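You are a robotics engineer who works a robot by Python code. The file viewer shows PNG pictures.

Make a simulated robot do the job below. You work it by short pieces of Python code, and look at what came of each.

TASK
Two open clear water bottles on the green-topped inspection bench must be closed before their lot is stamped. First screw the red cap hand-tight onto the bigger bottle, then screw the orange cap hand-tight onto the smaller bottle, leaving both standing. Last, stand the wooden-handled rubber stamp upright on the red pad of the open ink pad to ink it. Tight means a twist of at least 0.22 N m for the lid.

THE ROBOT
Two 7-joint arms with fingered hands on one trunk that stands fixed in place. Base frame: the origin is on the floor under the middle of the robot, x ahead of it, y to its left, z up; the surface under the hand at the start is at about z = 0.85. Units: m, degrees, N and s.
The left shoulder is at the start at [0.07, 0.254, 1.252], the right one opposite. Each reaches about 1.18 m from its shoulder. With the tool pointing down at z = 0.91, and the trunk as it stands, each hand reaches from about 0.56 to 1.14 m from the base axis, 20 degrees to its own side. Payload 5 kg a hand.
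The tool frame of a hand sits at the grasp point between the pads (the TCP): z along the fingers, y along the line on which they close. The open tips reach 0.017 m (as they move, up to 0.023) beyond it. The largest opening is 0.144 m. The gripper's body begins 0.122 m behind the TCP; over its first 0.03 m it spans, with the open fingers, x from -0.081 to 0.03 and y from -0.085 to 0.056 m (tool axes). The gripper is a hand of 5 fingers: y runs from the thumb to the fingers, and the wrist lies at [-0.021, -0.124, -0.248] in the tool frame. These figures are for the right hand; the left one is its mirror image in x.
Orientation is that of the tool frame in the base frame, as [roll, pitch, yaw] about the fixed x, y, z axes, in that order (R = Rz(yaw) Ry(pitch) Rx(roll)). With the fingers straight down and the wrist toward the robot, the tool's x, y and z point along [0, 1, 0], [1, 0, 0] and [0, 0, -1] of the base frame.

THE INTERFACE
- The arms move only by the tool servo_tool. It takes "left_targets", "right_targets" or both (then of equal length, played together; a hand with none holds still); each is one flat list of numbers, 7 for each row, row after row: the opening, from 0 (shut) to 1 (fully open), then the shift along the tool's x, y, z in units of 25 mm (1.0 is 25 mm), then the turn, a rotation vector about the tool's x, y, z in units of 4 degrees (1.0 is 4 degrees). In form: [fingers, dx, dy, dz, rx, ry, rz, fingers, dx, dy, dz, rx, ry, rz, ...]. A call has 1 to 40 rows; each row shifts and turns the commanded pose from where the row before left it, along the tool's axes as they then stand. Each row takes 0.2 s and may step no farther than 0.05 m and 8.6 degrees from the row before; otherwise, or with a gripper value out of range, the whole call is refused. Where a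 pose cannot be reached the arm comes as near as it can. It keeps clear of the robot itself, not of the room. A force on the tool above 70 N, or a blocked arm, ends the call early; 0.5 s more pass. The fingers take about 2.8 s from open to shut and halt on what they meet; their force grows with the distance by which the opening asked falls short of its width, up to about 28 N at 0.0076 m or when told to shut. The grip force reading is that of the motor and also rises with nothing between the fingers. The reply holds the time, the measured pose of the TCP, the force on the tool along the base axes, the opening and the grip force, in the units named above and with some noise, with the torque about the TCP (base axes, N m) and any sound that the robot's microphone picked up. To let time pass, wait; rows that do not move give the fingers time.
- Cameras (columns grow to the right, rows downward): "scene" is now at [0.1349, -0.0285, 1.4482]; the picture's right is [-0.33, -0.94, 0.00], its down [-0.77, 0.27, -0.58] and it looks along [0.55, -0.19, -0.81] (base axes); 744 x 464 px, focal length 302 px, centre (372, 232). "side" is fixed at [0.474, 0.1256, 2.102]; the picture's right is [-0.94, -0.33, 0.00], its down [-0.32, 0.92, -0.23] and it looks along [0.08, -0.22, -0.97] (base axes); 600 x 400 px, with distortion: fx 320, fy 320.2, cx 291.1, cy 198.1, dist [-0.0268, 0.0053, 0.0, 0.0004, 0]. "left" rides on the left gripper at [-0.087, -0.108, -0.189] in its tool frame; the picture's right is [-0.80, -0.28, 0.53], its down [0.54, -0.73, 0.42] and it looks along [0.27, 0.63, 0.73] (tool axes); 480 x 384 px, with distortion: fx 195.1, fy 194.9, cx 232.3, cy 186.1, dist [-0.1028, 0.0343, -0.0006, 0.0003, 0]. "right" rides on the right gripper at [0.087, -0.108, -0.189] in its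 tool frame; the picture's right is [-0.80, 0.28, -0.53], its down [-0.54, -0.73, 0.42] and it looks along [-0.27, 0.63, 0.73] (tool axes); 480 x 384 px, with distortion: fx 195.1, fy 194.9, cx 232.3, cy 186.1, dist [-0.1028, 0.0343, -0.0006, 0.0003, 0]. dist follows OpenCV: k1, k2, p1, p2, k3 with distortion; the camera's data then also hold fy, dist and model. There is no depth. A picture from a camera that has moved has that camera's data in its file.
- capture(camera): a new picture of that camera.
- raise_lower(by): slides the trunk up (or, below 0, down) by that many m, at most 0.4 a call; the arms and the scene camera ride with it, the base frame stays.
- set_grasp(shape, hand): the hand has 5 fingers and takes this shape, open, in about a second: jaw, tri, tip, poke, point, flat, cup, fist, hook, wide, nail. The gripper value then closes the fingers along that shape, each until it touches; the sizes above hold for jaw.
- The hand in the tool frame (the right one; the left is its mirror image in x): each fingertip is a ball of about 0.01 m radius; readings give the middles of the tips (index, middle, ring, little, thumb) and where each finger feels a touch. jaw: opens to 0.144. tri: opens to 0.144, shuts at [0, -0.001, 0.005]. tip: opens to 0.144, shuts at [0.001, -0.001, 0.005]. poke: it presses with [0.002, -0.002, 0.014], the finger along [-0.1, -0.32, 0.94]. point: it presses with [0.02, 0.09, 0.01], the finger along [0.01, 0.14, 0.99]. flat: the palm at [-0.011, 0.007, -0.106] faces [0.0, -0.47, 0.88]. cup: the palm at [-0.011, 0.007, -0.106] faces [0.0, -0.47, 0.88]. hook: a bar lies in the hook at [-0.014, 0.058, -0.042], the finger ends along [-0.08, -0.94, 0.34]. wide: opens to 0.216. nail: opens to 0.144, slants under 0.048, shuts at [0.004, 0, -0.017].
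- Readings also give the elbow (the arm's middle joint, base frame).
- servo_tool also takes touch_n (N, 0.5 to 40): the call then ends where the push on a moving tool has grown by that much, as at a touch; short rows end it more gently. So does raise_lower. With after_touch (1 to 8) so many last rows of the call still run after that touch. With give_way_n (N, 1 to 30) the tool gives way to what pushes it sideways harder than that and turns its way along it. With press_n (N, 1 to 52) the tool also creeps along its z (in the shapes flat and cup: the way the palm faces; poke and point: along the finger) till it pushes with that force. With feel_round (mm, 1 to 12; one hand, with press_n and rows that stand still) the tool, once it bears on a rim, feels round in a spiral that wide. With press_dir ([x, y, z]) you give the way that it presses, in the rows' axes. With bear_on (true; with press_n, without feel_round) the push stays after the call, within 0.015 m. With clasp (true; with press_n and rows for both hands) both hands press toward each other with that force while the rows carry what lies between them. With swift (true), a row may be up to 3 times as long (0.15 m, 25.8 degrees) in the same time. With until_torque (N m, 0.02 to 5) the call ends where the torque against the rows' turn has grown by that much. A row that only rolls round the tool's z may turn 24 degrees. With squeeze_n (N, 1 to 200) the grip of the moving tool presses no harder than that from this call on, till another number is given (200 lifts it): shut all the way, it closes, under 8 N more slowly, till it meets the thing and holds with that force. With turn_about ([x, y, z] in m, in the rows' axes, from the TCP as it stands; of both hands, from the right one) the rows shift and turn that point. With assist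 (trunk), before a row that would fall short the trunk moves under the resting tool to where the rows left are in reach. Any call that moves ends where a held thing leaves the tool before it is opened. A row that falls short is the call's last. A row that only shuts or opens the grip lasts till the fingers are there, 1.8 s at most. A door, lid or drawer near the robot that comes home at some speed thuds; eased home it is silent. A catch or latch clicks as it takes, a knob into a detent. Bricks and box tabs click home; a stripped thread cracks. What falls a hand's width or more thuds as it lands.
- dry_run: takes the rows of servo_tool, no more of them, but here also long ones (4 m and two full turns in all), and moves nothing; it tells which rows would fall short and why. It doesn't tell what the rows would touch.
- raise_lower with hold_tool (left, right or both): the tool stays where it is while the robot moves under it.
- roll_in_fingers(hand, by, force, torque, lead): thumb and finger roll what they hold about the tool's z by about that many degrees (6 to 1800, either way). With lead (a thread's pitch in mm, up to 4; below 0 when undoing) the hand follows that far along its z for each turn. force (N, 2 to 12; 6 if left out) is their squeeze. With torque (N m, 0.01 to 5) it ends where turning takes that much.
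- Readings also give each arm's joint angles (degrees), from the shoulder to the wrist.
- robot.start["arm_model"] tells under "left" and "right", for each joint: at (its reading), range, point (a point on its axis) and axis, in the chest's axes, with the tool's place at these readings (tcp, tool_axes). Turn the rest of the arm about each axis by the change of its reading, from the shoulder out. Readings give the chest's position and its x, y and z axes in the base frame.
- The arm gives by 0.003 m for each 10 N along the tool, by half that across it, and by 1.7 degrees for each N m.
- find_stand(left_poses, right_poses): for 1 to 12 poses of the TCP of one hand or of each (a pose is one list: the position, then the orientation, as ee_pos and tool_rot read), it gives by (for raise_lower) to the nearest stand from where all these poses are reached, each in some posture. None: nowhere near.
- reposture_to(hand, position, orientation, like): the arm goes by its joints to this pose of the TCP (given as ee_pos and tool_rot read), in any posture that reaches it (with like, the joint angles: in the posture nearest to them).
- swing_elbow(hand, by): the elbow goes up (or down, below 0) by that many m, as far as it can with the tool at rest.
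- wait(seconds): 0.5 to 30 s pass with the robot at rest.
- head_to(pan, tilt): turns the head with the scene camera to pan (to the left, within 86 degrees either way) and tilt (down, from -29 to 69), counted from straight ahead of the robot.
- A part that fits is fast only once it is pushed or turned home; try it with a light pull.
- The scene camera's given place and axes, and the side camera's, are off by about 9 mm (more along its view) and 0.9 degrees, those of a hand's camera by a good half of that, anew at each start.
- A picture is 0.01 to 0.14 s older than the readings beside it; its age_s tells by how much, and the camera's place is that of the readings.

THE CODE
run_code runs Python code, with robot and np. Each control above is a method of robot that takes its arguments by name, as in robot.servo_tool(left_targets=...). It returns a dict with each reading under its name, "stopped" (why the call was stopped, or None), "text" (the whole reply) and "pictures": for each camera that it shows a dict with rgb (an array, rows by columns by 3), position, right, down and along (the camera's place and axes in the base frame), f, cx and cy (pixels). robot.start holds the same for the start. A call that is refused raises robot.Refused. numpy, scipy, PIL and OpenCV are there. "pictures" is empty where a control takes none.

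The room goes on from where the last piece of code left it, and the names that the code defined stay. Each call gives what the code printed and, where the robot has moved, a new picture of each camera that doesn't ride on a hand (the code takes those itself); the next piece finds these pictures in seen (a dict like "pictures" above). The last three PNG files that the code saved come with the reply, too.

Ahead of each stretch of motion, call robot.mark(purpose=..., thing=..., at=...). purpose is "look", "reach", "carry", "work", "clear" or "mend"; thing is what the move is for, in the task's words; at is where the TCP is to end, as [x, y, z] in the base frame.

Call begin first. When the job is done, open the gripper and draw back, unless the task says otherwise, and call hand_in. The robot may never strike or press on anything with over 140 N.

Request:
begin()

```text
The code runs in /workdir/runs/start0.
time: 0.0
left_ee_pos: [0.8054, 0.2092, 1.2597]
left_tool_rot: [-179.9, -0.1, 90.1]
left_ft_force: [0.3, 0.5, 0.5]
left_moment: [0.0, 0.0, 0.02]
left_gripper_width: 0.1435
left_finger_force: 0.0
left_shape: jaw
left_fingertips: [[-0.0086, 0.0806, 0.0048], [0.0161, 0.0819, 0.0056], [0.0385, 0.0829, 0.0007], [0.06, 0.0801, -0.0257], [0.0006, -0.0832, 0.0031]]
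left_joint angles: [75.1, 24.4, -30.1, 95.5, 40.9, -115.8, 33.3]
left_elbow: [0.4976, 0.43, 1.1693]
right_ee_pos: [0.6838, -0.4799, 1.3051]
right_tool_rot: [-179.9, -0.1, 90.1]
right_ft_force: [1.0, -0.1, -0.8]
right_moment: [-0.03, -0.02, 0.03]
right_gripper_width: 0.1435
right_finger_force: 0.1
right_shape: jaw
right_fingertips: [[0.0092, 0.0814, 0.0051], [-0.0153, 0.0823, 0.0063], [-0.0384, 0.0825, 0.0001], [-0.0611, 0.0806, -0.026], [-0.0002, -0.0825, 0.0029]]
right_joint angles: [73.5, 56.9, -22.5, 102.4, 66.6, -112.0, 24.5]
right_elbow: [0.3353, -0.6374, 1.2088]
trunk travel left (down, up): [-0.35, 0.59]
chest position: [0.0073, -0.0012, 1.2521]
chest axes: [[1.0, 0.0004, -0.006], [-0.0004, 1.0, 0.0013], [0.006, -0.0013, 1.0]]
head pan, tilt: [-19.3, 53.9]
at 0 s; pictures: scene, side
```

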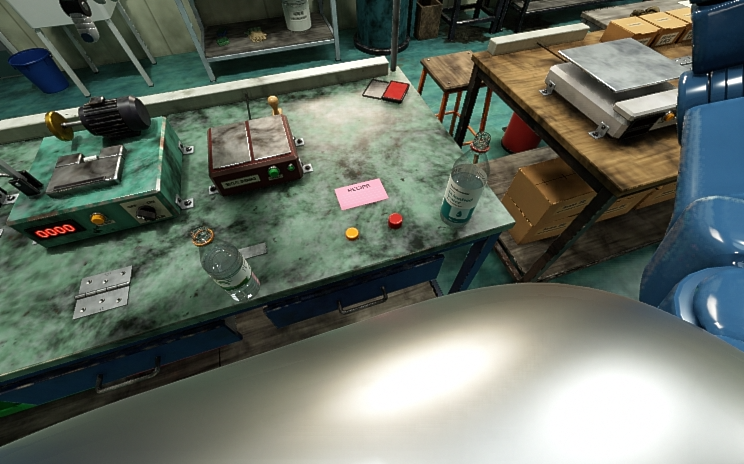

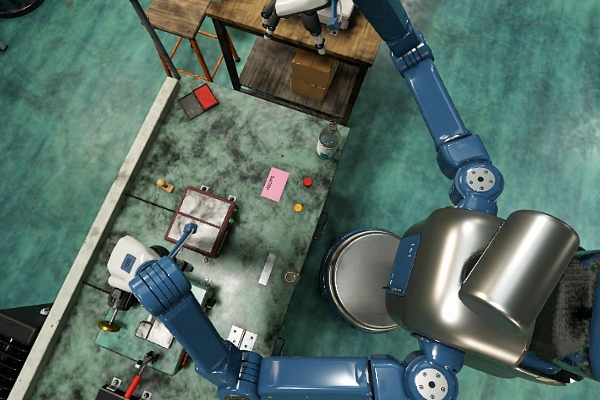

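```python
import numpy as np, cv2, json
from PIL import Image
print(robot.start.keys())
for k,v in robot.start['pictures'].items():
    print(k,{a:b for a,b in v.items() if a!='rgb'})
print(json.dumps(robot.start['arm_model'],default=str))
P={}
for c in ['scene','side','left','right']:
    r=robot.capture(camera=c)
    P[c]=r['pictures'][c]
    print(c,{a:b for a,b in P[c].items() if a!='rgb'})
def save(img,name,s=1):
    im=Image.fromarray(img)
    if s!=1: im=im.resize((int(im.width*s),int(im.height*s)),Image.LANCZOS)
    im.save(name)
save(P['scene']['rgb'],'scene.png',2)
save(P['left']['rgb'],'left.png',2)
save(P['right']['rgb'],'right.png',2)
```

```text
dict_keys(['stopped', 'text', 'time', 'left_ee_pos', 'left_tool_rot', 'left_ft_force', 'left_moment', 'left_gripper_width', 'left_finger_force', 'left_shape', 'left_fingertips', 'left_joint angles', 'left_elbow', 'right_ee_pos', 'right_tool_rot', 'right_ft_force', 'right_moment', 'right_gripper_width', 'right_finger_force', 'right_shape', 'right_fingertips', 'right_joint angles', 'right_elbow', 'trunk travel left (down, up)', 'chest position', 'chest axes', 'head pan, tilt', 'pictures', 'arm_model'])
scene {'position': array([ 0.1349, -0.0285,  1.4482]), 'right': array([-3.295e-01, -9.442e-01,  8.000e-04]), 'down': array([-0.7665,  0.267 , -0.5842]), 'along': array([ 0.5513, -0.1931, -0.8116]), 'f': 302.4, 'cx': 372.0, 'cy': 232.0, 'age_s': 0.1}
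right {'position': array([ 0.5761, -0.3926,  1.4934]), 'right': array([ 0.2846, -0.7973,  0.5324]), 'down': array([-0.7252, -0.5422, -0.4244]), 'along': array([ 0.627 , -0.2653, -0.7325]), 'f': 195.1, 'cx': 232.3, 'cy': 186.1, 'fy': 194.9, 'dist': array([-0.1028,  0.0343, -0.0006,  0.0003,  0.    ]), 'model': 'radial', 'age_s': 0.094}
left {'position': array([0.6992, 0.1204, 1.4469]), 'right': array([-0.2845, -0.7956, -0.5349]), 'down': array([-0.7271,  0.5426, -0.4206]), 'along': array([ 0.6248,  0.2692, -0.7328]), 'f': 195.1, 'cx': 232.3, 'cy': 186.1, 'fy': 194.9, 'dist': array([-0.1028,  0.0343, -0.0006,  0.0003,  0.    ]), 'model': 'radial', 'age_s': 0.078}
side {'position': array([0.474 , 0.1256, 2.102 ]), 'right': array([-0.9432, -0.3323,  0.    ]), 'down': array([-0.3232,  0.9172, -0.233 ]), 'along': array([ 0.0774, -0.2198, -0.9725]), 'f': 320.0, 'cx': 291.1, 'cy': 198.1, 'fy': 320.2, 'dist': array([-0.0268,  0.0053,  0.    ,  0.0004,  0.    ]), 'model': 'radial', 'age_s': 0.086}
{"left": {"at": [75.13, 24.4, -30.06, 95.5, 40.9, -115.81, 33.29], "range": [[-66.0, 170.0], [-23.0, 147.0], [-147.0, 147.0], [2.0, 144.0], [-164.0, 164.0], [-115.0, 115.0], [-172.0, 172.0]], "point": [[0.0625, 0.1733, 0.0006], [0.0625, 0.2554, 0.0005], [0.1862, 0.3133, -0.0316], [0.4897, 0.4326, -0.079], [0.5677, 0.3774, 0.0269], [0.6649, 0.2327, 0.2634], [0.6985, 0.2326, 0.2198]], "axis": [[0.0, -1.0, 0.0013], [0.2507, 0.0013, 0.9681], [-0.8816, -0.4128, 0.2289], [0.2206, -0.7889, -0.5735], [-0.3309, 0.4926, -0.8049], [-0.434, -0.8368, -0.3337], [-0.6103, 0.0006, 0.7922]], "slides": [false, false, false, false, false, false, false], "tcp": [0.7919, 0.2111, 0.0165], "tool_axes": [[-0.001, 1.0, -0.0015], [0.9999, 0.001, 0.0106], [0.0106, -0.0015, -0.9999]]}, "right": {"at": [73.49, 56.9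, -22.52, 102.45, 66.56, -112.04, 24.49], "range": [[-66.0, 170.0], [-23.0, 147.0], [-147.0, 147.0], [2.0, 144.0], [-164.0, 164.0], [-115.0, 115.0], [-172.0, 172.0]], "point": [[0.0625, -0.1701, 0.001], [0.0624, -0.2521, 0.0012], [0.1361, -0.3697, -0.02], [0.3278, -0.6368, -0.0415], [0.4108, -0.6106, 0.0716], [0.5398, -0.4973, 0.3099], [0.5733, -0.4973, 0.2664]], "axis": [[0.0, -1.0, 0.0013], [-0.2784, -0.0012, -0.9605], [0.5246, -0.8379, -0.151], [-0.6365, -0.5037, 0.584], [0.439, 0.3859, 0.8114], [0.3286, -0.9094, 0.2548], [0.6103, -0.0014, -0.7921]], "slides": [false, false, false, false, false, false, false], "tcp": [0.6667, -0.4764, 0.063], "tool_axes": [[-0.0003, 1.0, -0.002], [0.9999, 0.0003, 0.0107], [0.0107, -0.002, -0.9999]]}}
scene {'position': array([ 0.1349, -0.0285,  1.4482]), 'right': array([-3.295e-01, -9.442e-01,  8.000e-04]), 'down': array([-0.7665,  0.267 , -0.5842]), 'along': array([ 0.5513, -0.1931, -0.8116]), 'f': 302.4, 'cx': 372.0, 'cy': 232.0, 'age_s': 0.1}
side {'position': array([0.474 , 0.1256, 2.102 ]), 'right': array([-0.9432, -0.3323,  0.    ]), 'down': array([-0.3232,  0.9172, -0.233 ]), 'along': array([ 0.0774, -0.2198, -0.9725]), 'f': 320.0, 'cx': 291.1, 'cy': 198.1, 'fy': 320.2, 'dist': array([-0.0268,  0.0053,  0.    ,  0.0004,  0.    ]), 'model': 'radial', 'age_s': 0.086}
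left {'position': array([0.6992, 0.1204, 1.4469]), 'right': array([-0.2845, -0.7956, -0.5349]), 'down': array([-0.7271,  0.5426, -0.4206]), 'along': array([ 0.6248,  0.2692, -0.7328]), 'f': 195.1, 'cx': 232.3, 'cy': 186.1, 'fy': 194.9, 'dist': array([-0.1028,  0.0343, -0.0006,  0.0003,  0.    ]), 'model': 'radial', 'age_s': 0.078}
right {'position': array([ 0.5761, -0.3926,  1.4934]), 'right': array([ 0.2846, -0.7973,  0.5324]), 'down': array([-0.7252, -0.5422, -0.4244]), 'along': array([ 0.627 , -0.2653, -0.7325]), 'f': 195.1, 'cx': 232.3, 'cy': 186.1, 'fy': 194.9, 'dist': array([-0.1028,  0.0343, -0.0006,  0.0003,  0.    ]), 'model': 'radial', 'age_s': 0.094}
at 0 s; pictures: scene.png, left.png, right.png
```

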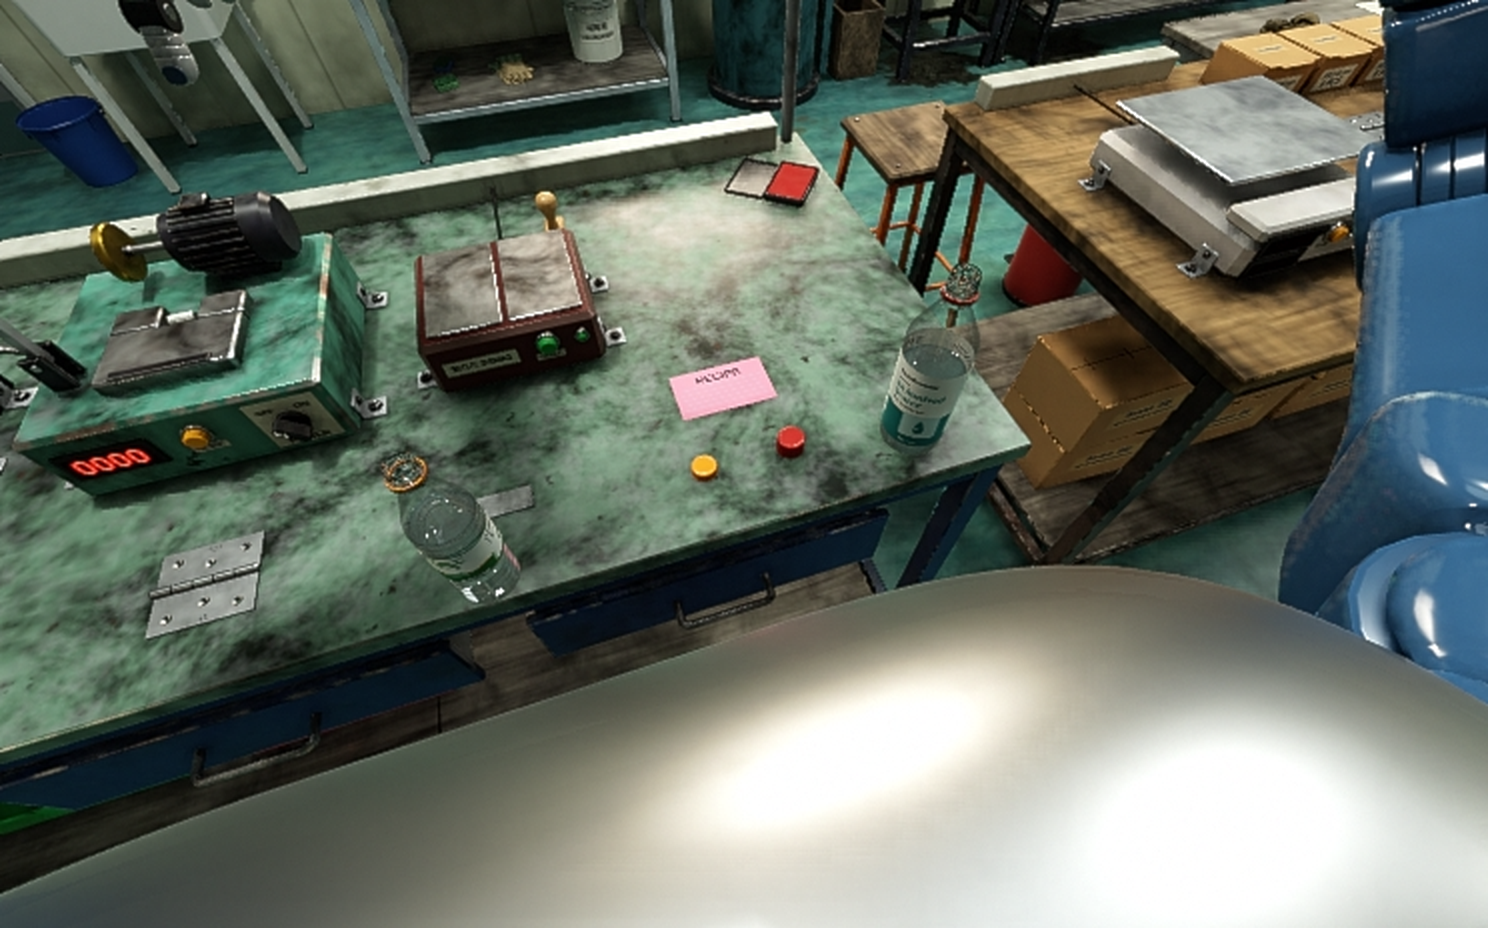

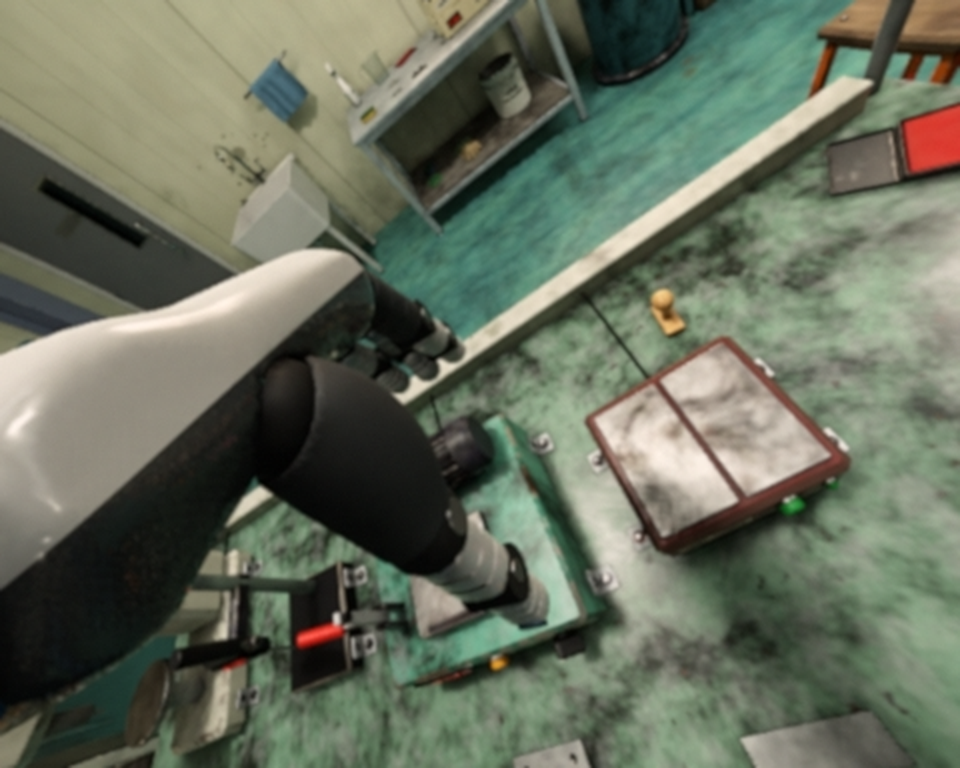

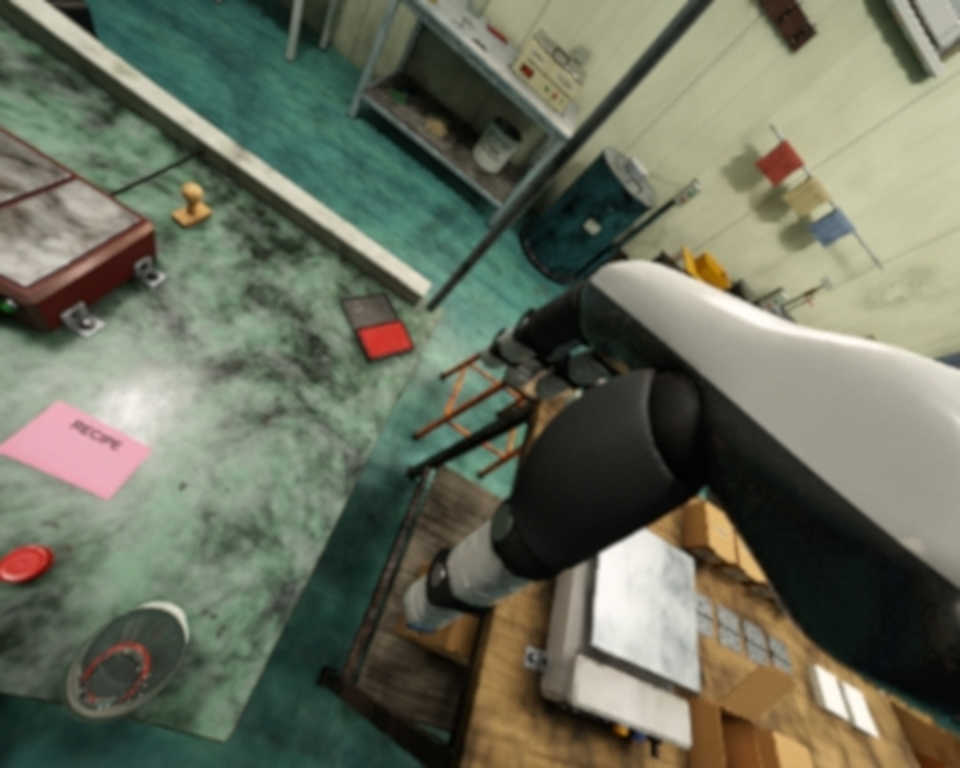

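```python
def crop(pic,x0,y0,x1,y1,s,name,grid=10):
    img=pic['rgb'] if isinstance(pic,dict) else pic
    c=img[y0:y1,x0:x1]
    c=cv2.resize(c,None,fx=s,fy=s,interpolation=cv2.INTER_CUBIC)
    c=np.ascontiguousarray(c)
    if grid:
        for x in range((x0//grid+1)*grid,x1,grid):
            X=int((x-x0+0.5)*s); cv2.line(c,(X,0),(X,8),(255,255,0),1)
            if x%(2*grid)==0: cv2.putText(c,str(x),(X-12,20),0,0.4,(255,255,0),1)
        for y in range((y0//grid+1)*grid,y1,grid):
            Y=int((y-y0+0.5)*s); cv2.line(c,(0,Y),(8,Y),(255,255,0),1)
            if y%(2*grid)==0: cv2.putText(c,str(y),(10,Y+4),0,0.4,(255,255,0),1)
    if name: Image.fromarray(c).save(name)
    return c
crop(P['scene'],320,110,520,260,6,'a.png')
crop(P['scene'],160,200,300,320,7,'b.png')
crop(P['side'],140,70,380,300,5,'c.png')
```

```text
at 0 s; pictures: a.png, b.png, c.png
```

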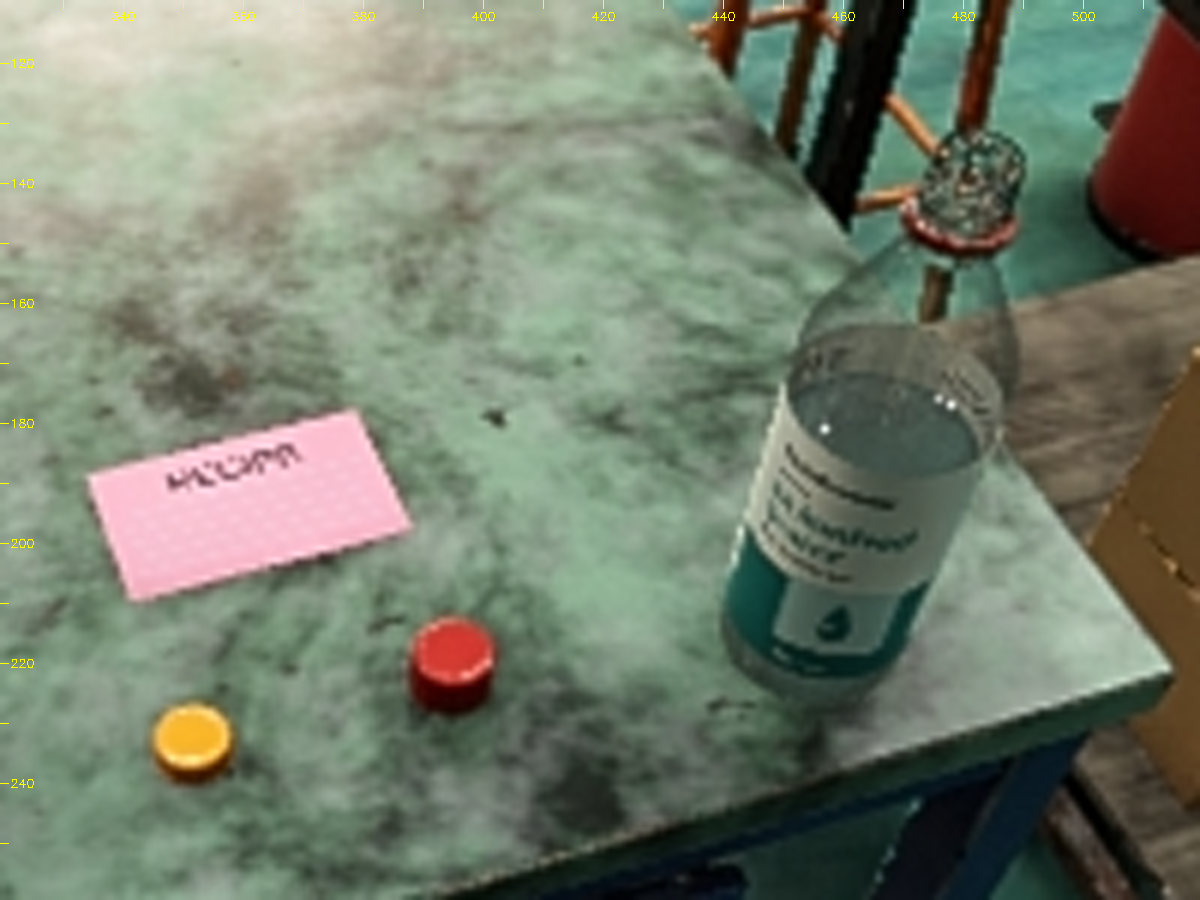

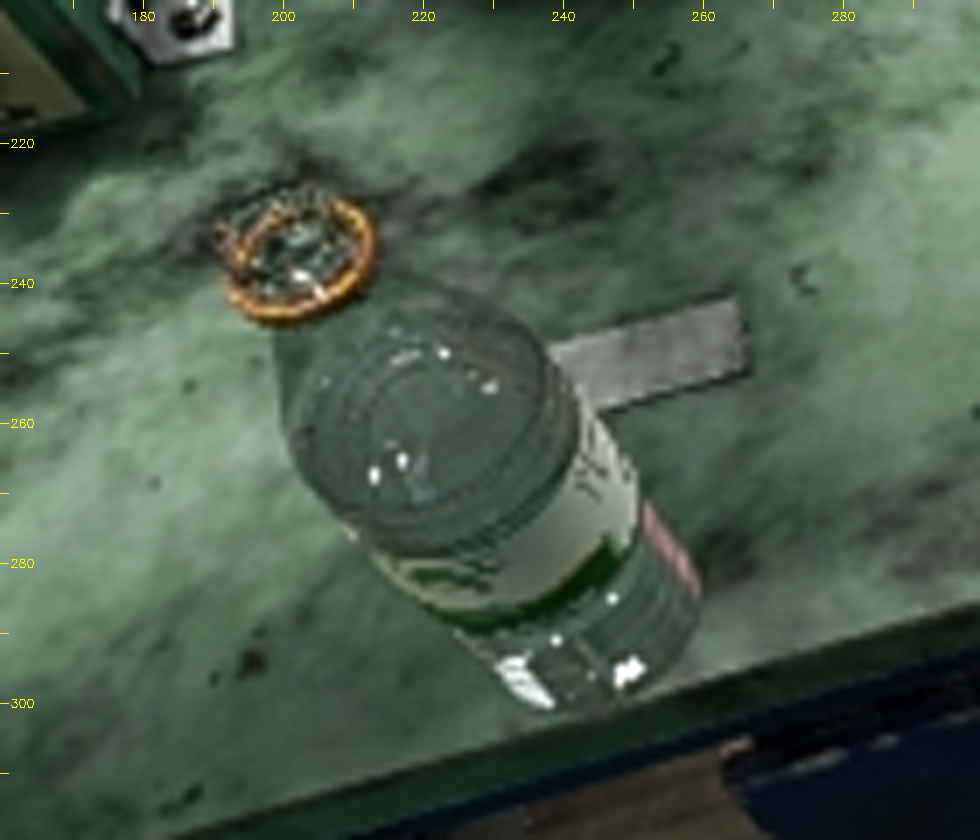

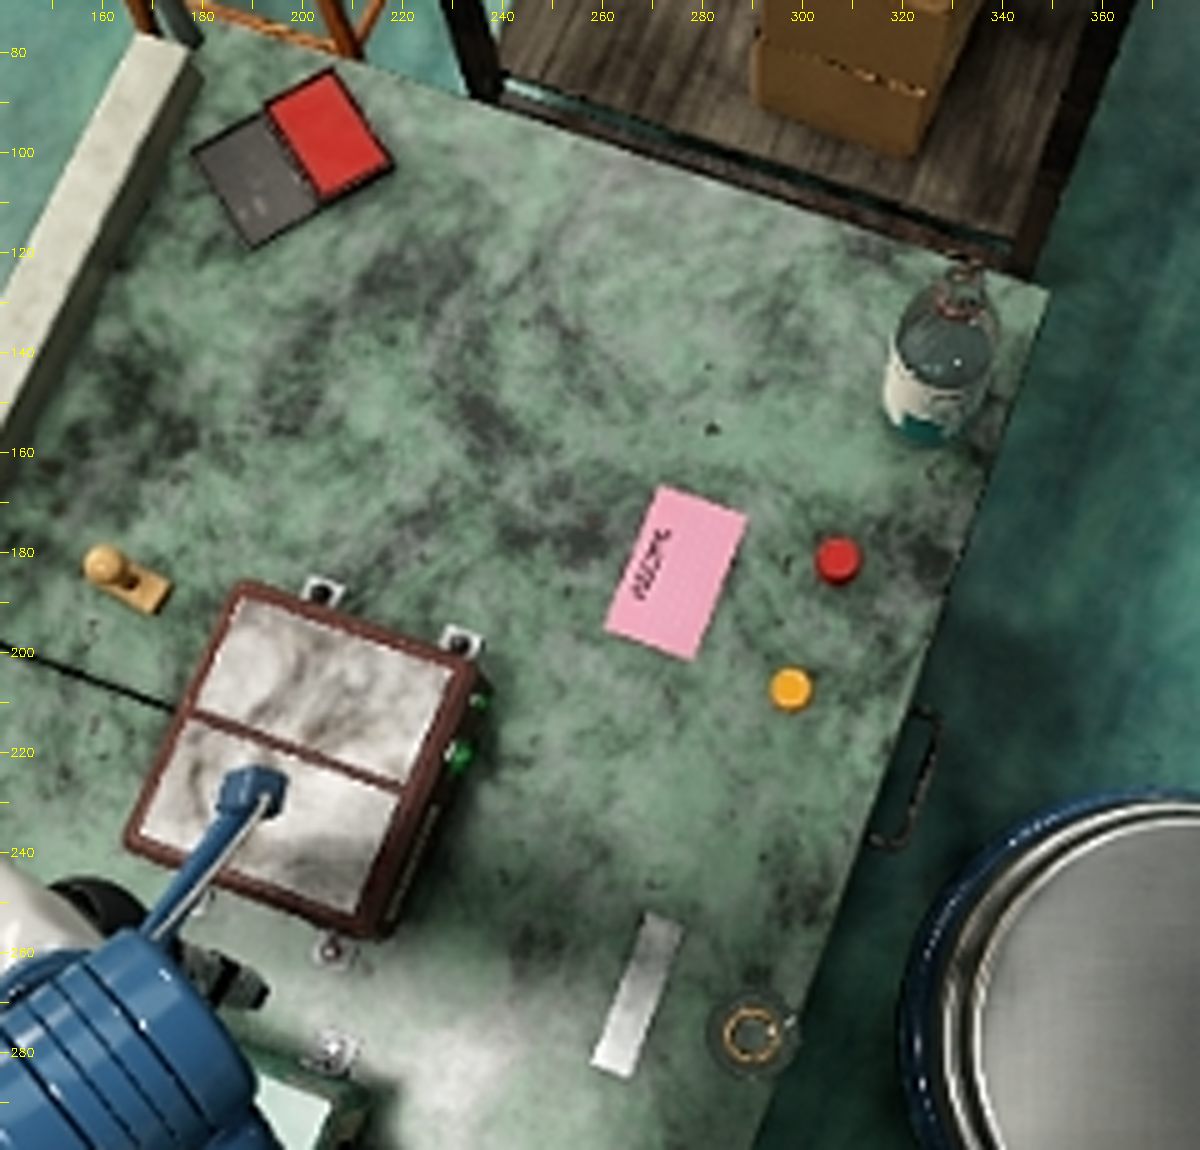

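```python
crop(P['right'],0,180,150,384,6,'a.png')
crop(P['right'],0,60,230,200,5,'b.png')
crop(P['left'],280,30,480,290,4,'c.png')
```

```text
at 0 s; pictures: a.png, b.png, c.png
```

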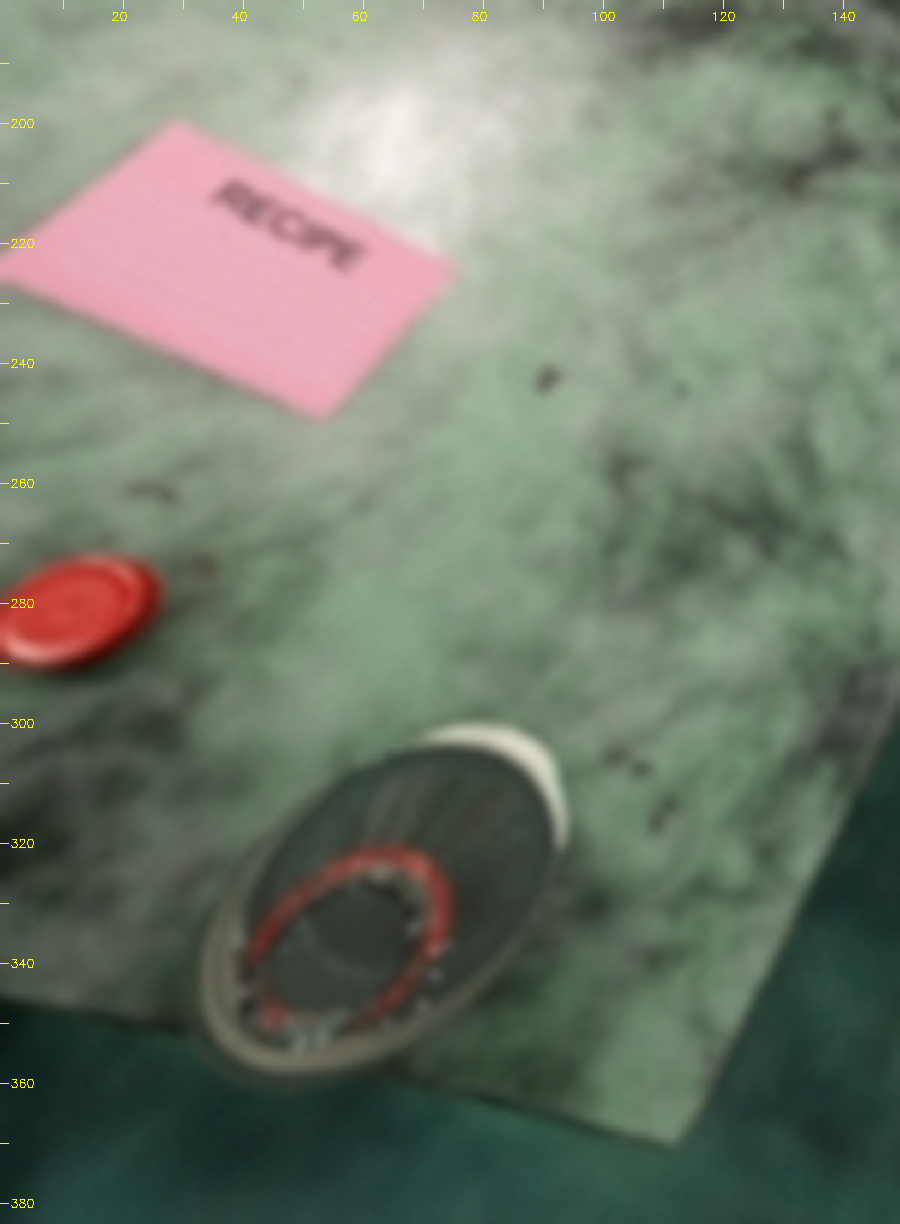

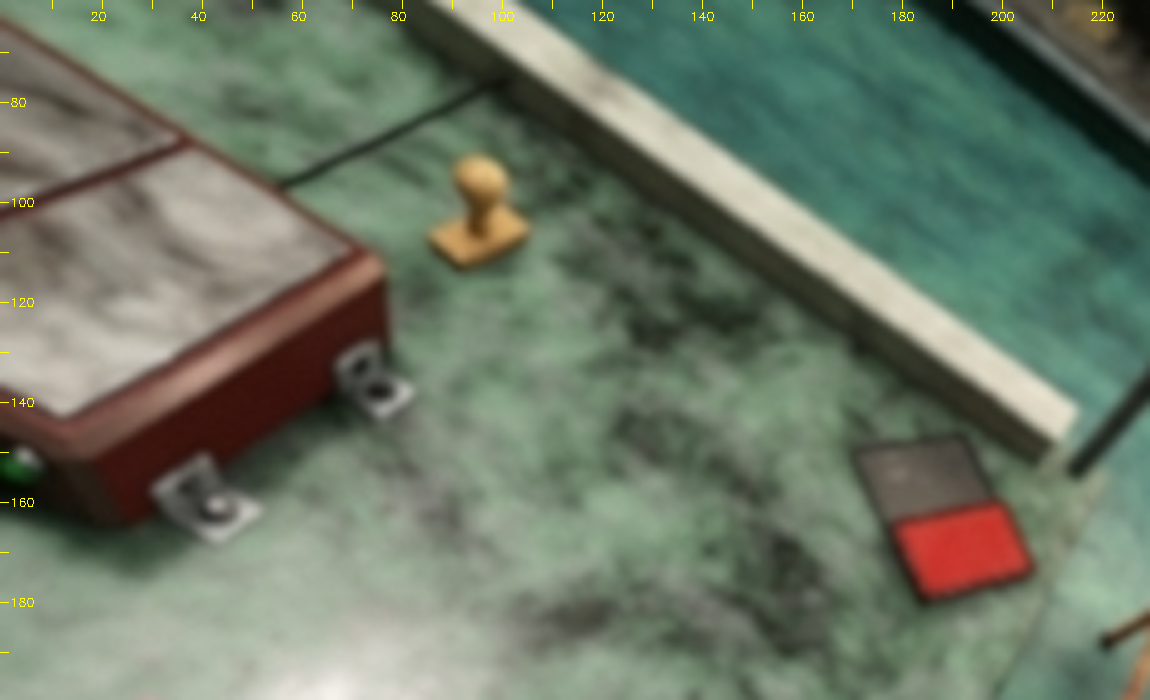

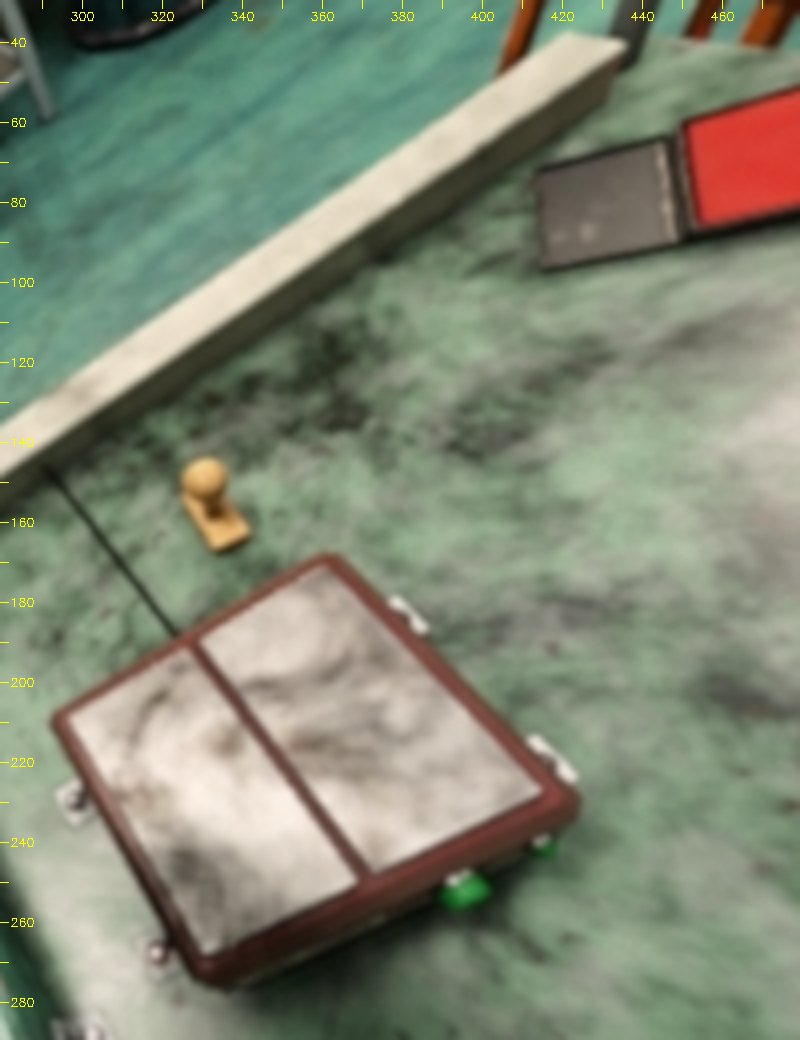

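```python
crop(P['scene'],200,60,430,200,5,'a.png')
crop(P['side'],270,110,360,220,10,'b.png')
crop(P['side'],150,75,240,205,9,'c.png')
```

```text
at 0 s; pictures: a.png, b.png, c.png
```

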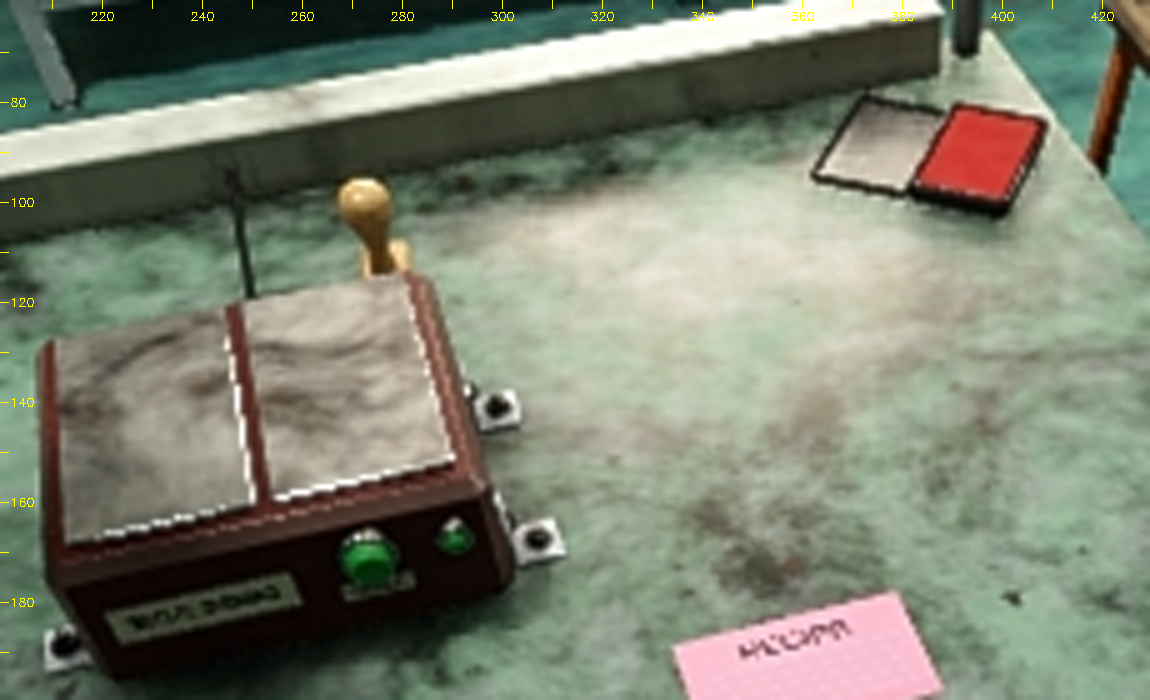

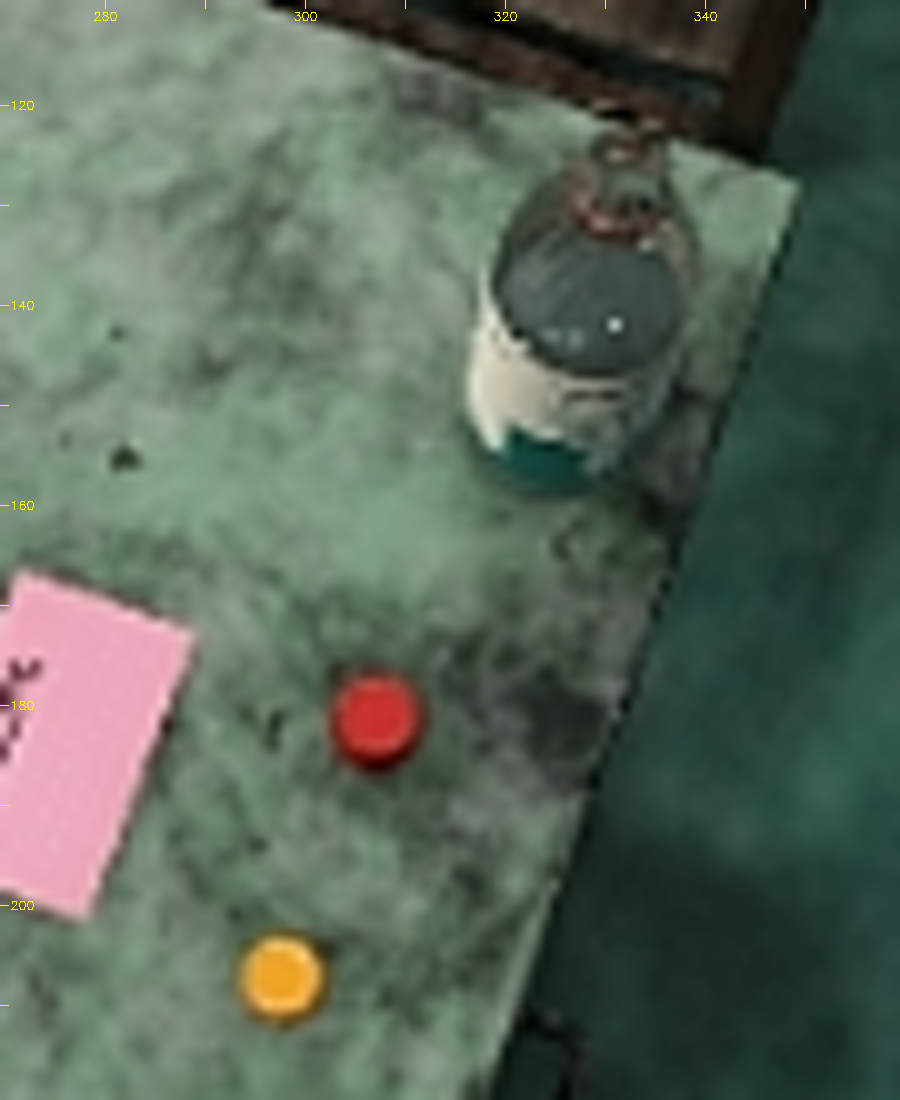

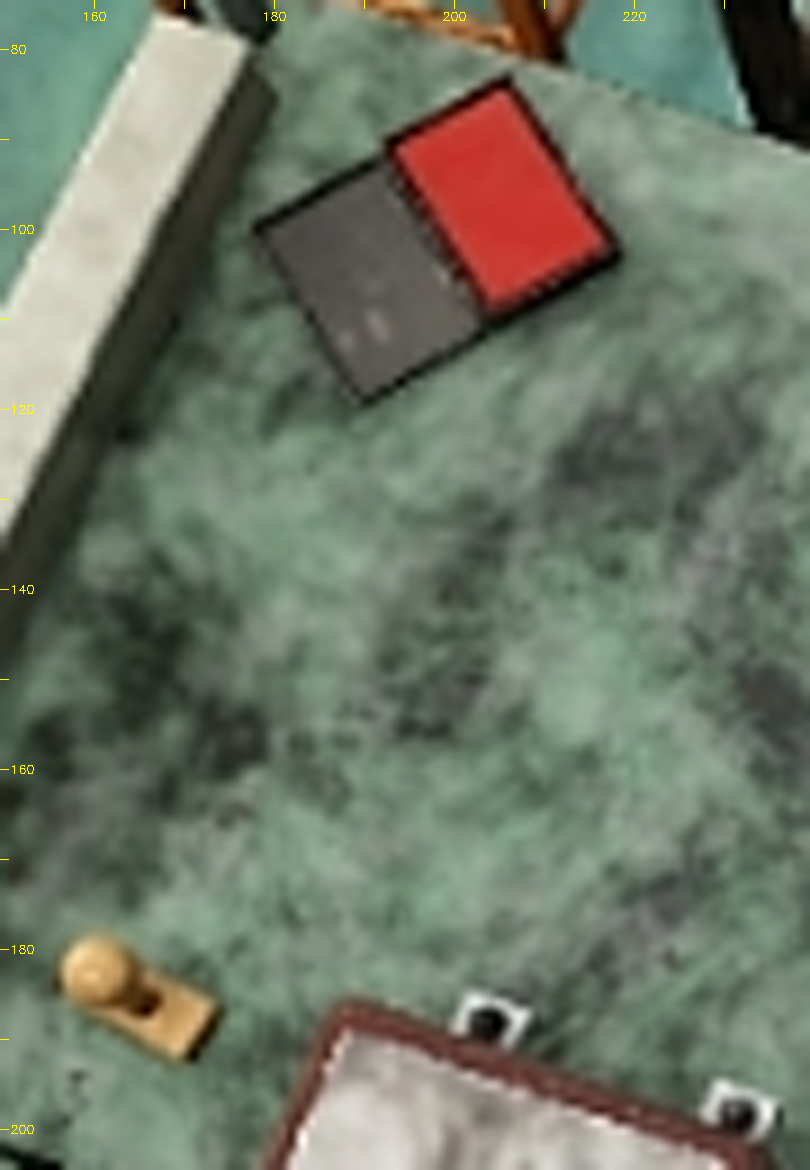

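```python
from scipy.spatial.transform import Rotation as Rot
from scipy.optimize import least_squares
def camR(p): 
    M=np.array([p['right'],p['down'],p['along']]).T
    U,_,Vt=np.linalg.svd(M); return U@Vt
CORR={c:np.zeros(6) for c in ['scene','side','left','right']}
def campose(p,corr):
    R=camR(p); return np.array(p['position'])+R@corr[:3], R@Rot.from_rotvec(corr[3:]).as_matrix()
def proj(p,X,corr):
    t,R=campose(p,corr); Xc=(np.atleast_2d(X)-t)@R
    x=Xc[:,0]/Xc[:,2]; y=Xc[:,1]/Xc[:,2]
    if 'dist' in p:
        k1,k2,p1,p2,k3=p['dist']; r2=x*x+y*y; d=1+k1*r2+k2*r2*r2+k3*r2**3
        x,y=x*d+2*p1*x*y+p2*(r2+2*x*x), y*d+p1*(r2+2*y*y)+2*p2*x*y
    return np.stack([p['f']*x+p['cx']-0.5,p.get('fy',p['f'])*y+p['cy']-0.5],1)
def ray(p,uv,corr):
    t,R=campose(p,corr)
    xd=(uv[0]+0.5-p['cx'])/p['f']; yd=(uv[1]+0.5-p['cy'])/p.get('fy',p['f'])
    x,y=xd,yd
    if 'dist' in p:
        k1,k2,p1,p2,k3=p['dist']
        for i in range(50):
            r2=x*x+y*y; d=1+k1*r2+k2*r2*r2+k3*r2**3
            x,y=(xd-2*p1*x*y-p2*(r2+2*x*x))/d,(yd-p1*(r2+2*y*y)-2*p2*x*y)/d
    v=R@np.array([x,y,1]); return t,v/np.linalg.norm(v)
def onz(p,uv,z,corr):
    t,v=ray(p,uv,corr); return t+v*(z-t[2])/v[2]
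def tri(rays):
    A=np.zeros((3,3));b=np.zeros(3)
    for t,v in rays:
        M=np.eye(3)-np.outer(v,v);A+=M;b+=M@t
    return np.linalg.solve(A,b)
PICS={'scene0':('scene',P['scene']),'side0':('side',P['side']),'left0':('left',P['left']),'right0':('right',P['right'])}
OBS={
'scene0':dict(cTL=(334.3,188.8),cTR=(378.7,177.7),cBR=(388.3,197.3),cBL=(341.5,209.8),spot=(402.2,179.0),red=(395.0,217.8),org=(351.5,232.3),corner=(514.7,221.3),rring=(479.5,146.5),oring=(202.6,236.8),ruFR=(264.9,241.9),ruNR=(266.4,252.5),ball=(272.3,99.9),pFL=(390.5,80.7),pFR=(408.1,83.5),pNR=(400.1,99.7),pNL=(382.3,96.9),lNL=(361.9,95.1),lFL=(372.7,78.5),bRR=(299.1,141.1),bFR=(307.3,167.3),bFL=(212.3,188.5),hFR=(290.5,151.5),hRR=(280.5,114.7),hRL=(210.7,127.9),hFL=(212.7,168.3)),
'side0':dict(cTL=(260.3,195.1),cTR=(271.7,166.3),cBR=(289.1,172.9),cBL=(277.9,201.5),spot=(281.9,155.3),red=(307.1,181.1),org=(297.8,207.1),corner=(349.5,127.8),rring=(331.5,129.0),oring=(289.9,276.5),ruFR=(269.1,251.7),ruNR=(276.5,254.5),ruFL=(257.7,282.5),ball=(160.5,182.5),pFL=(192.9,91.4),pFR=(205.7,84.1),pNR=(217.2,101.7),pNL=(204.2,108.8),lNL=(189.7,119.7),lFL=(177.5,99.8),bRR=(203.8,188.1),bFR=(231.5,198.3),bFL=(205.9,259.5),hFR=(230.5,203.7),hRR=(188.1,188.9),hRL=(167.1,235.9),hFL=(210.5,251.9)),
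'right0':dict(cTL=(29.5,199.2),cTR=(75.8,224.0),cBR=(53.2,249.8),spot=(90.7,242.5),red=(11.5,280.8),corner=(112.3,370.5),rring=(57.0,336.2),ball=(95.7,95.5),pFL=(199.3,160.3),pFR=(205.7,173.3),pNR=(185.3,178.7),pNL=(178.5,164.3),lNL=(170.1,149.7),lFL=(192.3,146.1),bRR=(75.3,137.5),bFR=(42.7,161.3),hFR=(12.3,143.1),hRR=(70.5,108.9)),
'left0':dict(ball=(330.8,149.5),pFL=(451.0,60.5),pNL=(454.3,86.0),lNL=(414.5,97.0),lFL=(412.8,72.5),hRR=(361.0,171.0),hFR=(415.5,227.8),hRL=(296.3,209.5),hFL=(330.5,268.3),bFL=(319,267.5),ruFL=(370.5,368.5),ruFR=(435.5,355.5))}
FLAT={'table':['cTL','cTR','cBR','cBL','spot','corner'],'pad':['pFL','pFR','pNR','pNL'],'hp':['hFR','hRR','hRL','hFL']}
ZPRI={}
def BA(verbose=True):
    global PT,ZS
    cams=['scene','side','left','right']
    names=sorted({n for o in OBS.values() for n in o})
    names=[n for n in names if sum(n in o for o in OBS.values())>=2]
    X0=np.array([tri([ray(PICS[k][1],o[n],CORR[PICS[k][0]]) for k,o in OBS.items() if n in o]) for n in names])
    fl=list(FLAT)
    z0=[np.mean([X0[names.index(n),2] for n in FLAT[f] if n in names]) for f in fl]
    def res(x,show=False):
        C=x[:24].reshape(4,6); Z=x[24:24+len(fl)]; X=x[24+len(fl):].reshape(-1,3); r=[]
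        for i,c in enumerate(cams):
            s=1 if c in('scene','side') else 0.55
            r+=list(C[i,:3]/(np.array([0.004,0.004,0.007])*s)); r+=list(C[i,3:]/(np.radians(0.52)*s))
        for k,o in OBS.items():
            c,p=PICS[k]; ns=[n for n in o if n in names]
            e=proj(p,X[[names.index(n) for n in ns]],C[cams.index(c)])-np.array([o[n] for n in ns])
            if show: print(k,'rms %.2f'%np.sqrt((e**2).mean()),{n:np.round(a,1).tolist() for n,a in zip(ns,e) if np.abs(a).max()>0.9})
            r+=list(e.ravel()/0.5)
        for j,f in enumerate(fl):
            r+=[(X[names.index(n),2]-Z[j])/0.0005 for n in FLAT[f] if n in names]
            if f in ZPRI: r.append((Z[j]-ZPRI[f][0])/ZPRI[f][1])
        for n in names:
            if n in XPRI: r+=list((X[names.index(n)]-XPRI[n][0])/XPRI[n][1])
        return np.array(r)
    x0=np.concatenate([np.concatenate([CORR[c] for c in cams]),z0,X0.ravel()])
    s=least_squares(res,x0,loss='soft_l1',f_scale=2,x_scale=0.001)
    res(s.x,verbose)
    sd=np.sqrt(np.diag(np.linalg.inv(s.jac.T@s.jac)))
    for i,c in enumerate(cams):
        CORR[c]=s.x[6*i:6*i+6].copy()
        if verbose: print(c,np.round(CORR[c][:3]*1000,1),np.round(np.degrees(CORR[c][3:]),2))
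    ZS=dict(zip(fl,s.x[24:24+len(fl)]))
    PT=dict(zip(names,s.x[24+len(fl):].reshape(-1,3))); SD=dict(zip(names,sd[24+len(fl):].reshape(-1,3)))
    if verbose:
        print(ZS)
        for n in names: print(n,np.round(PT[n],4),np.round(SD[n]*1000,1))
XPRI={}
BA()
```

```text
scene0 rms 0.32 {'pNL': [0.0, -1.0], 'lFL': [-0.9, 0.4]}
side0 rms 0.23 {}
right0 rms 0.23 {}
left0 rms 0.22 {}
scene [ 2.8  1.6 -8. ] [-0.78 -0.13 -0.48]
side [-1.5  0.9  4.8] [-0.36 -0.   -0.34]
left [-0.6 -2.7  2.1] [ 0.14 -0.31 -0.11]
right [-1.5  1.  -2.7] [-0.19  0.1  -0.06]
{'table': np.float64(0.8532648104577953), 'pad': np.float64(0.8669688970421929), 'hp': np.float64(0.9375679426910553)}
bFL [0.7951 0.192  0.8534] [3.8 3.5 6. ]
bFR [ 0.7916 -0.0641  0.857 ] [3.8 2.7 5.9]
bRR [ 0.9117 -0.0648  0.8568] [4.6 2.9 6.2]
ball [ 1.0587 -0.0207  0.9141] [5.3 3.  5.9]
cBL [ 0.6137 -0.1156  0.8532] [3.3 2.6 5.5]
cBR [ 0.6129 -0.2432  0.8534] [3.1 2.6 5.5]
cTL [ 0.6904 -0.1169  0.8532] [3.3 2.6 5.5]
cTR [ 0.6894 -0.2435  0.8534] [3.4 2.7 5.5]
corner [ 0.4413 -0.5156  0.8532] [3.3 3.8 5.4]
hFL [0.7699 0.1584 0.9376] [3.4 3.1 5. ]
hFR [ 0.7681 -0.0313  0.9377] [3.3 2.5 5. ]
hRL [0.9382 0.1581 0.9375] [4.4 3.3 5.1]
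hRR [ 0.9383 -0.032   0.9375] [4.3 2.7 5.1]
lFL [ 1.1747 -0.3883  0.859 ] [6.7 4.  7. ]
lNL [ 1.0915 -0.3228  0.8546] [5.9 3.5 6.7]
org [ 0.5315 -0.1185  0.8634] [3.6 2.6 6.5]
oring [0.4718 0.1388 1.05  ] [3.  2.8 4.5]
pFL [ 1.1242 -0.4447  0.8671] [6.2 4.  6.5]
pFR [ 1.0862 -0.4951  0.867 ] [6.1 4.2 6.5]
pNL [ 1.045  -0.3826  0.8668] [5.5 3.5 6.5]
pNR [ 1.0057 -0.4334  0.8669] [5.4 3.7 6.5]
red [ 0.532  -0.2294  0.8725] [3.  2.6 5.4]
rring [ 0.5043 -0.378   1.0708] [2.7 2.5 4.1]
ruFL [0.5778 0.2016 0.8444] [ 3.4  3.6 10.3]
ruFR [0.5781 0.0821 0.8519] [3.1 2.9 5.5]
ruNR [0.5469 0.0822 0.8529] [3.6 3.  6.3]
spot [ 0.6655 -0.3037  0.8533] [3.3 2.8 5.5]
at 0 s; pictures: none, as the robot has not moved
```

```python
def avg(cam,n=6):
    ps=[robot.capture(camera=cam)['pictures'][cam] for i in range(n)]
    p=dict(ps[0]); p['rgb']=np.mean([q['rgb'].astype(float) for q in ps],0).round().astype(np.uint8)
    for k in ['position','right','down','along']: p[k]=np.mean([q[k] for q in ps],0)
    p['cam']=cam
    return p
A={c:avg(c) for c in ['scene','side','right']}
def circ(c,r,n=48):
    a=np.linspace(0,2*np.pi,n+1); return np.array(c)+np.stack([r*np.cos(a),r*np.sin(a),0*a],1)
def overlay(p,box,s,curves,name=None,grid=10):
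    x0,y0,x1,y1=box
    c=crop(p,x0,y0,x1,y1,s,None,grid)
    for cu in curves:
        col=(0,255,255)
        if isinstance(cu,tuple): cu,col=cu
        uv=proj(p,cu,CORR[p['cam']]); q=((uv-[x0,y0]+0.5)*s)
        if len(q)==1: cv2.circle(c,tuple(int(v) for v in q[0]),3,col,1)
        else: cv2.polylines(c,[np.round(q*16).astype(np.int32)],False,col,1,cv2.LINE_AA,4)
    if name: Image.fromarray(c).save(name)
    return c
ZT=0.853
rc=PT['red'];oc=PT['org'];bb=PT['rring'];sb=PT['oring']
cur=[circ([*rc[:2],ZT],0.016),circ([*rc[:2],ZT+0.02],0.016),circ([*oc[:2],ZT],0.0155),circ([*oc[:2],ZT+0.012],0.0155)]
a=overlay(A['scene'],(338,205,410,248),16,cur); b=crop(A['scene'],338,205,410,248,16,None)
Image.fromarray(np.vstack([a,b])).save('a.png')
cur=[circ([*bb[:2],z],r) for z,r in [(ZT,0.036),(0.9,0.037),(0.99,0.037),(1.0708,0.016),(1.092,0.0125)]]
a=overlay(A['scene'],(430,120,505,235),8,cur); b=crop(A['scene'],430,120,505,235,8,None)
Image.fromarray(np.hstack([a,b])).save('b.png')
cur=[circ([*sb[:2],z],r) for z,r in [(ZT,0.031),(0.93,0.032),(0.99,0.032),(1.05,0.016),(1.062,0.0125)]]
a=overlay(A['scene'],(180,215,270,310),8,cur); b=crop(A['scene'],180,215,270,310,8,None)
Image.fromarray(np.hstack([a,b])).save('c.png')
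```

```text
at 0 s; pictures: a.png, b.png, c.png
```

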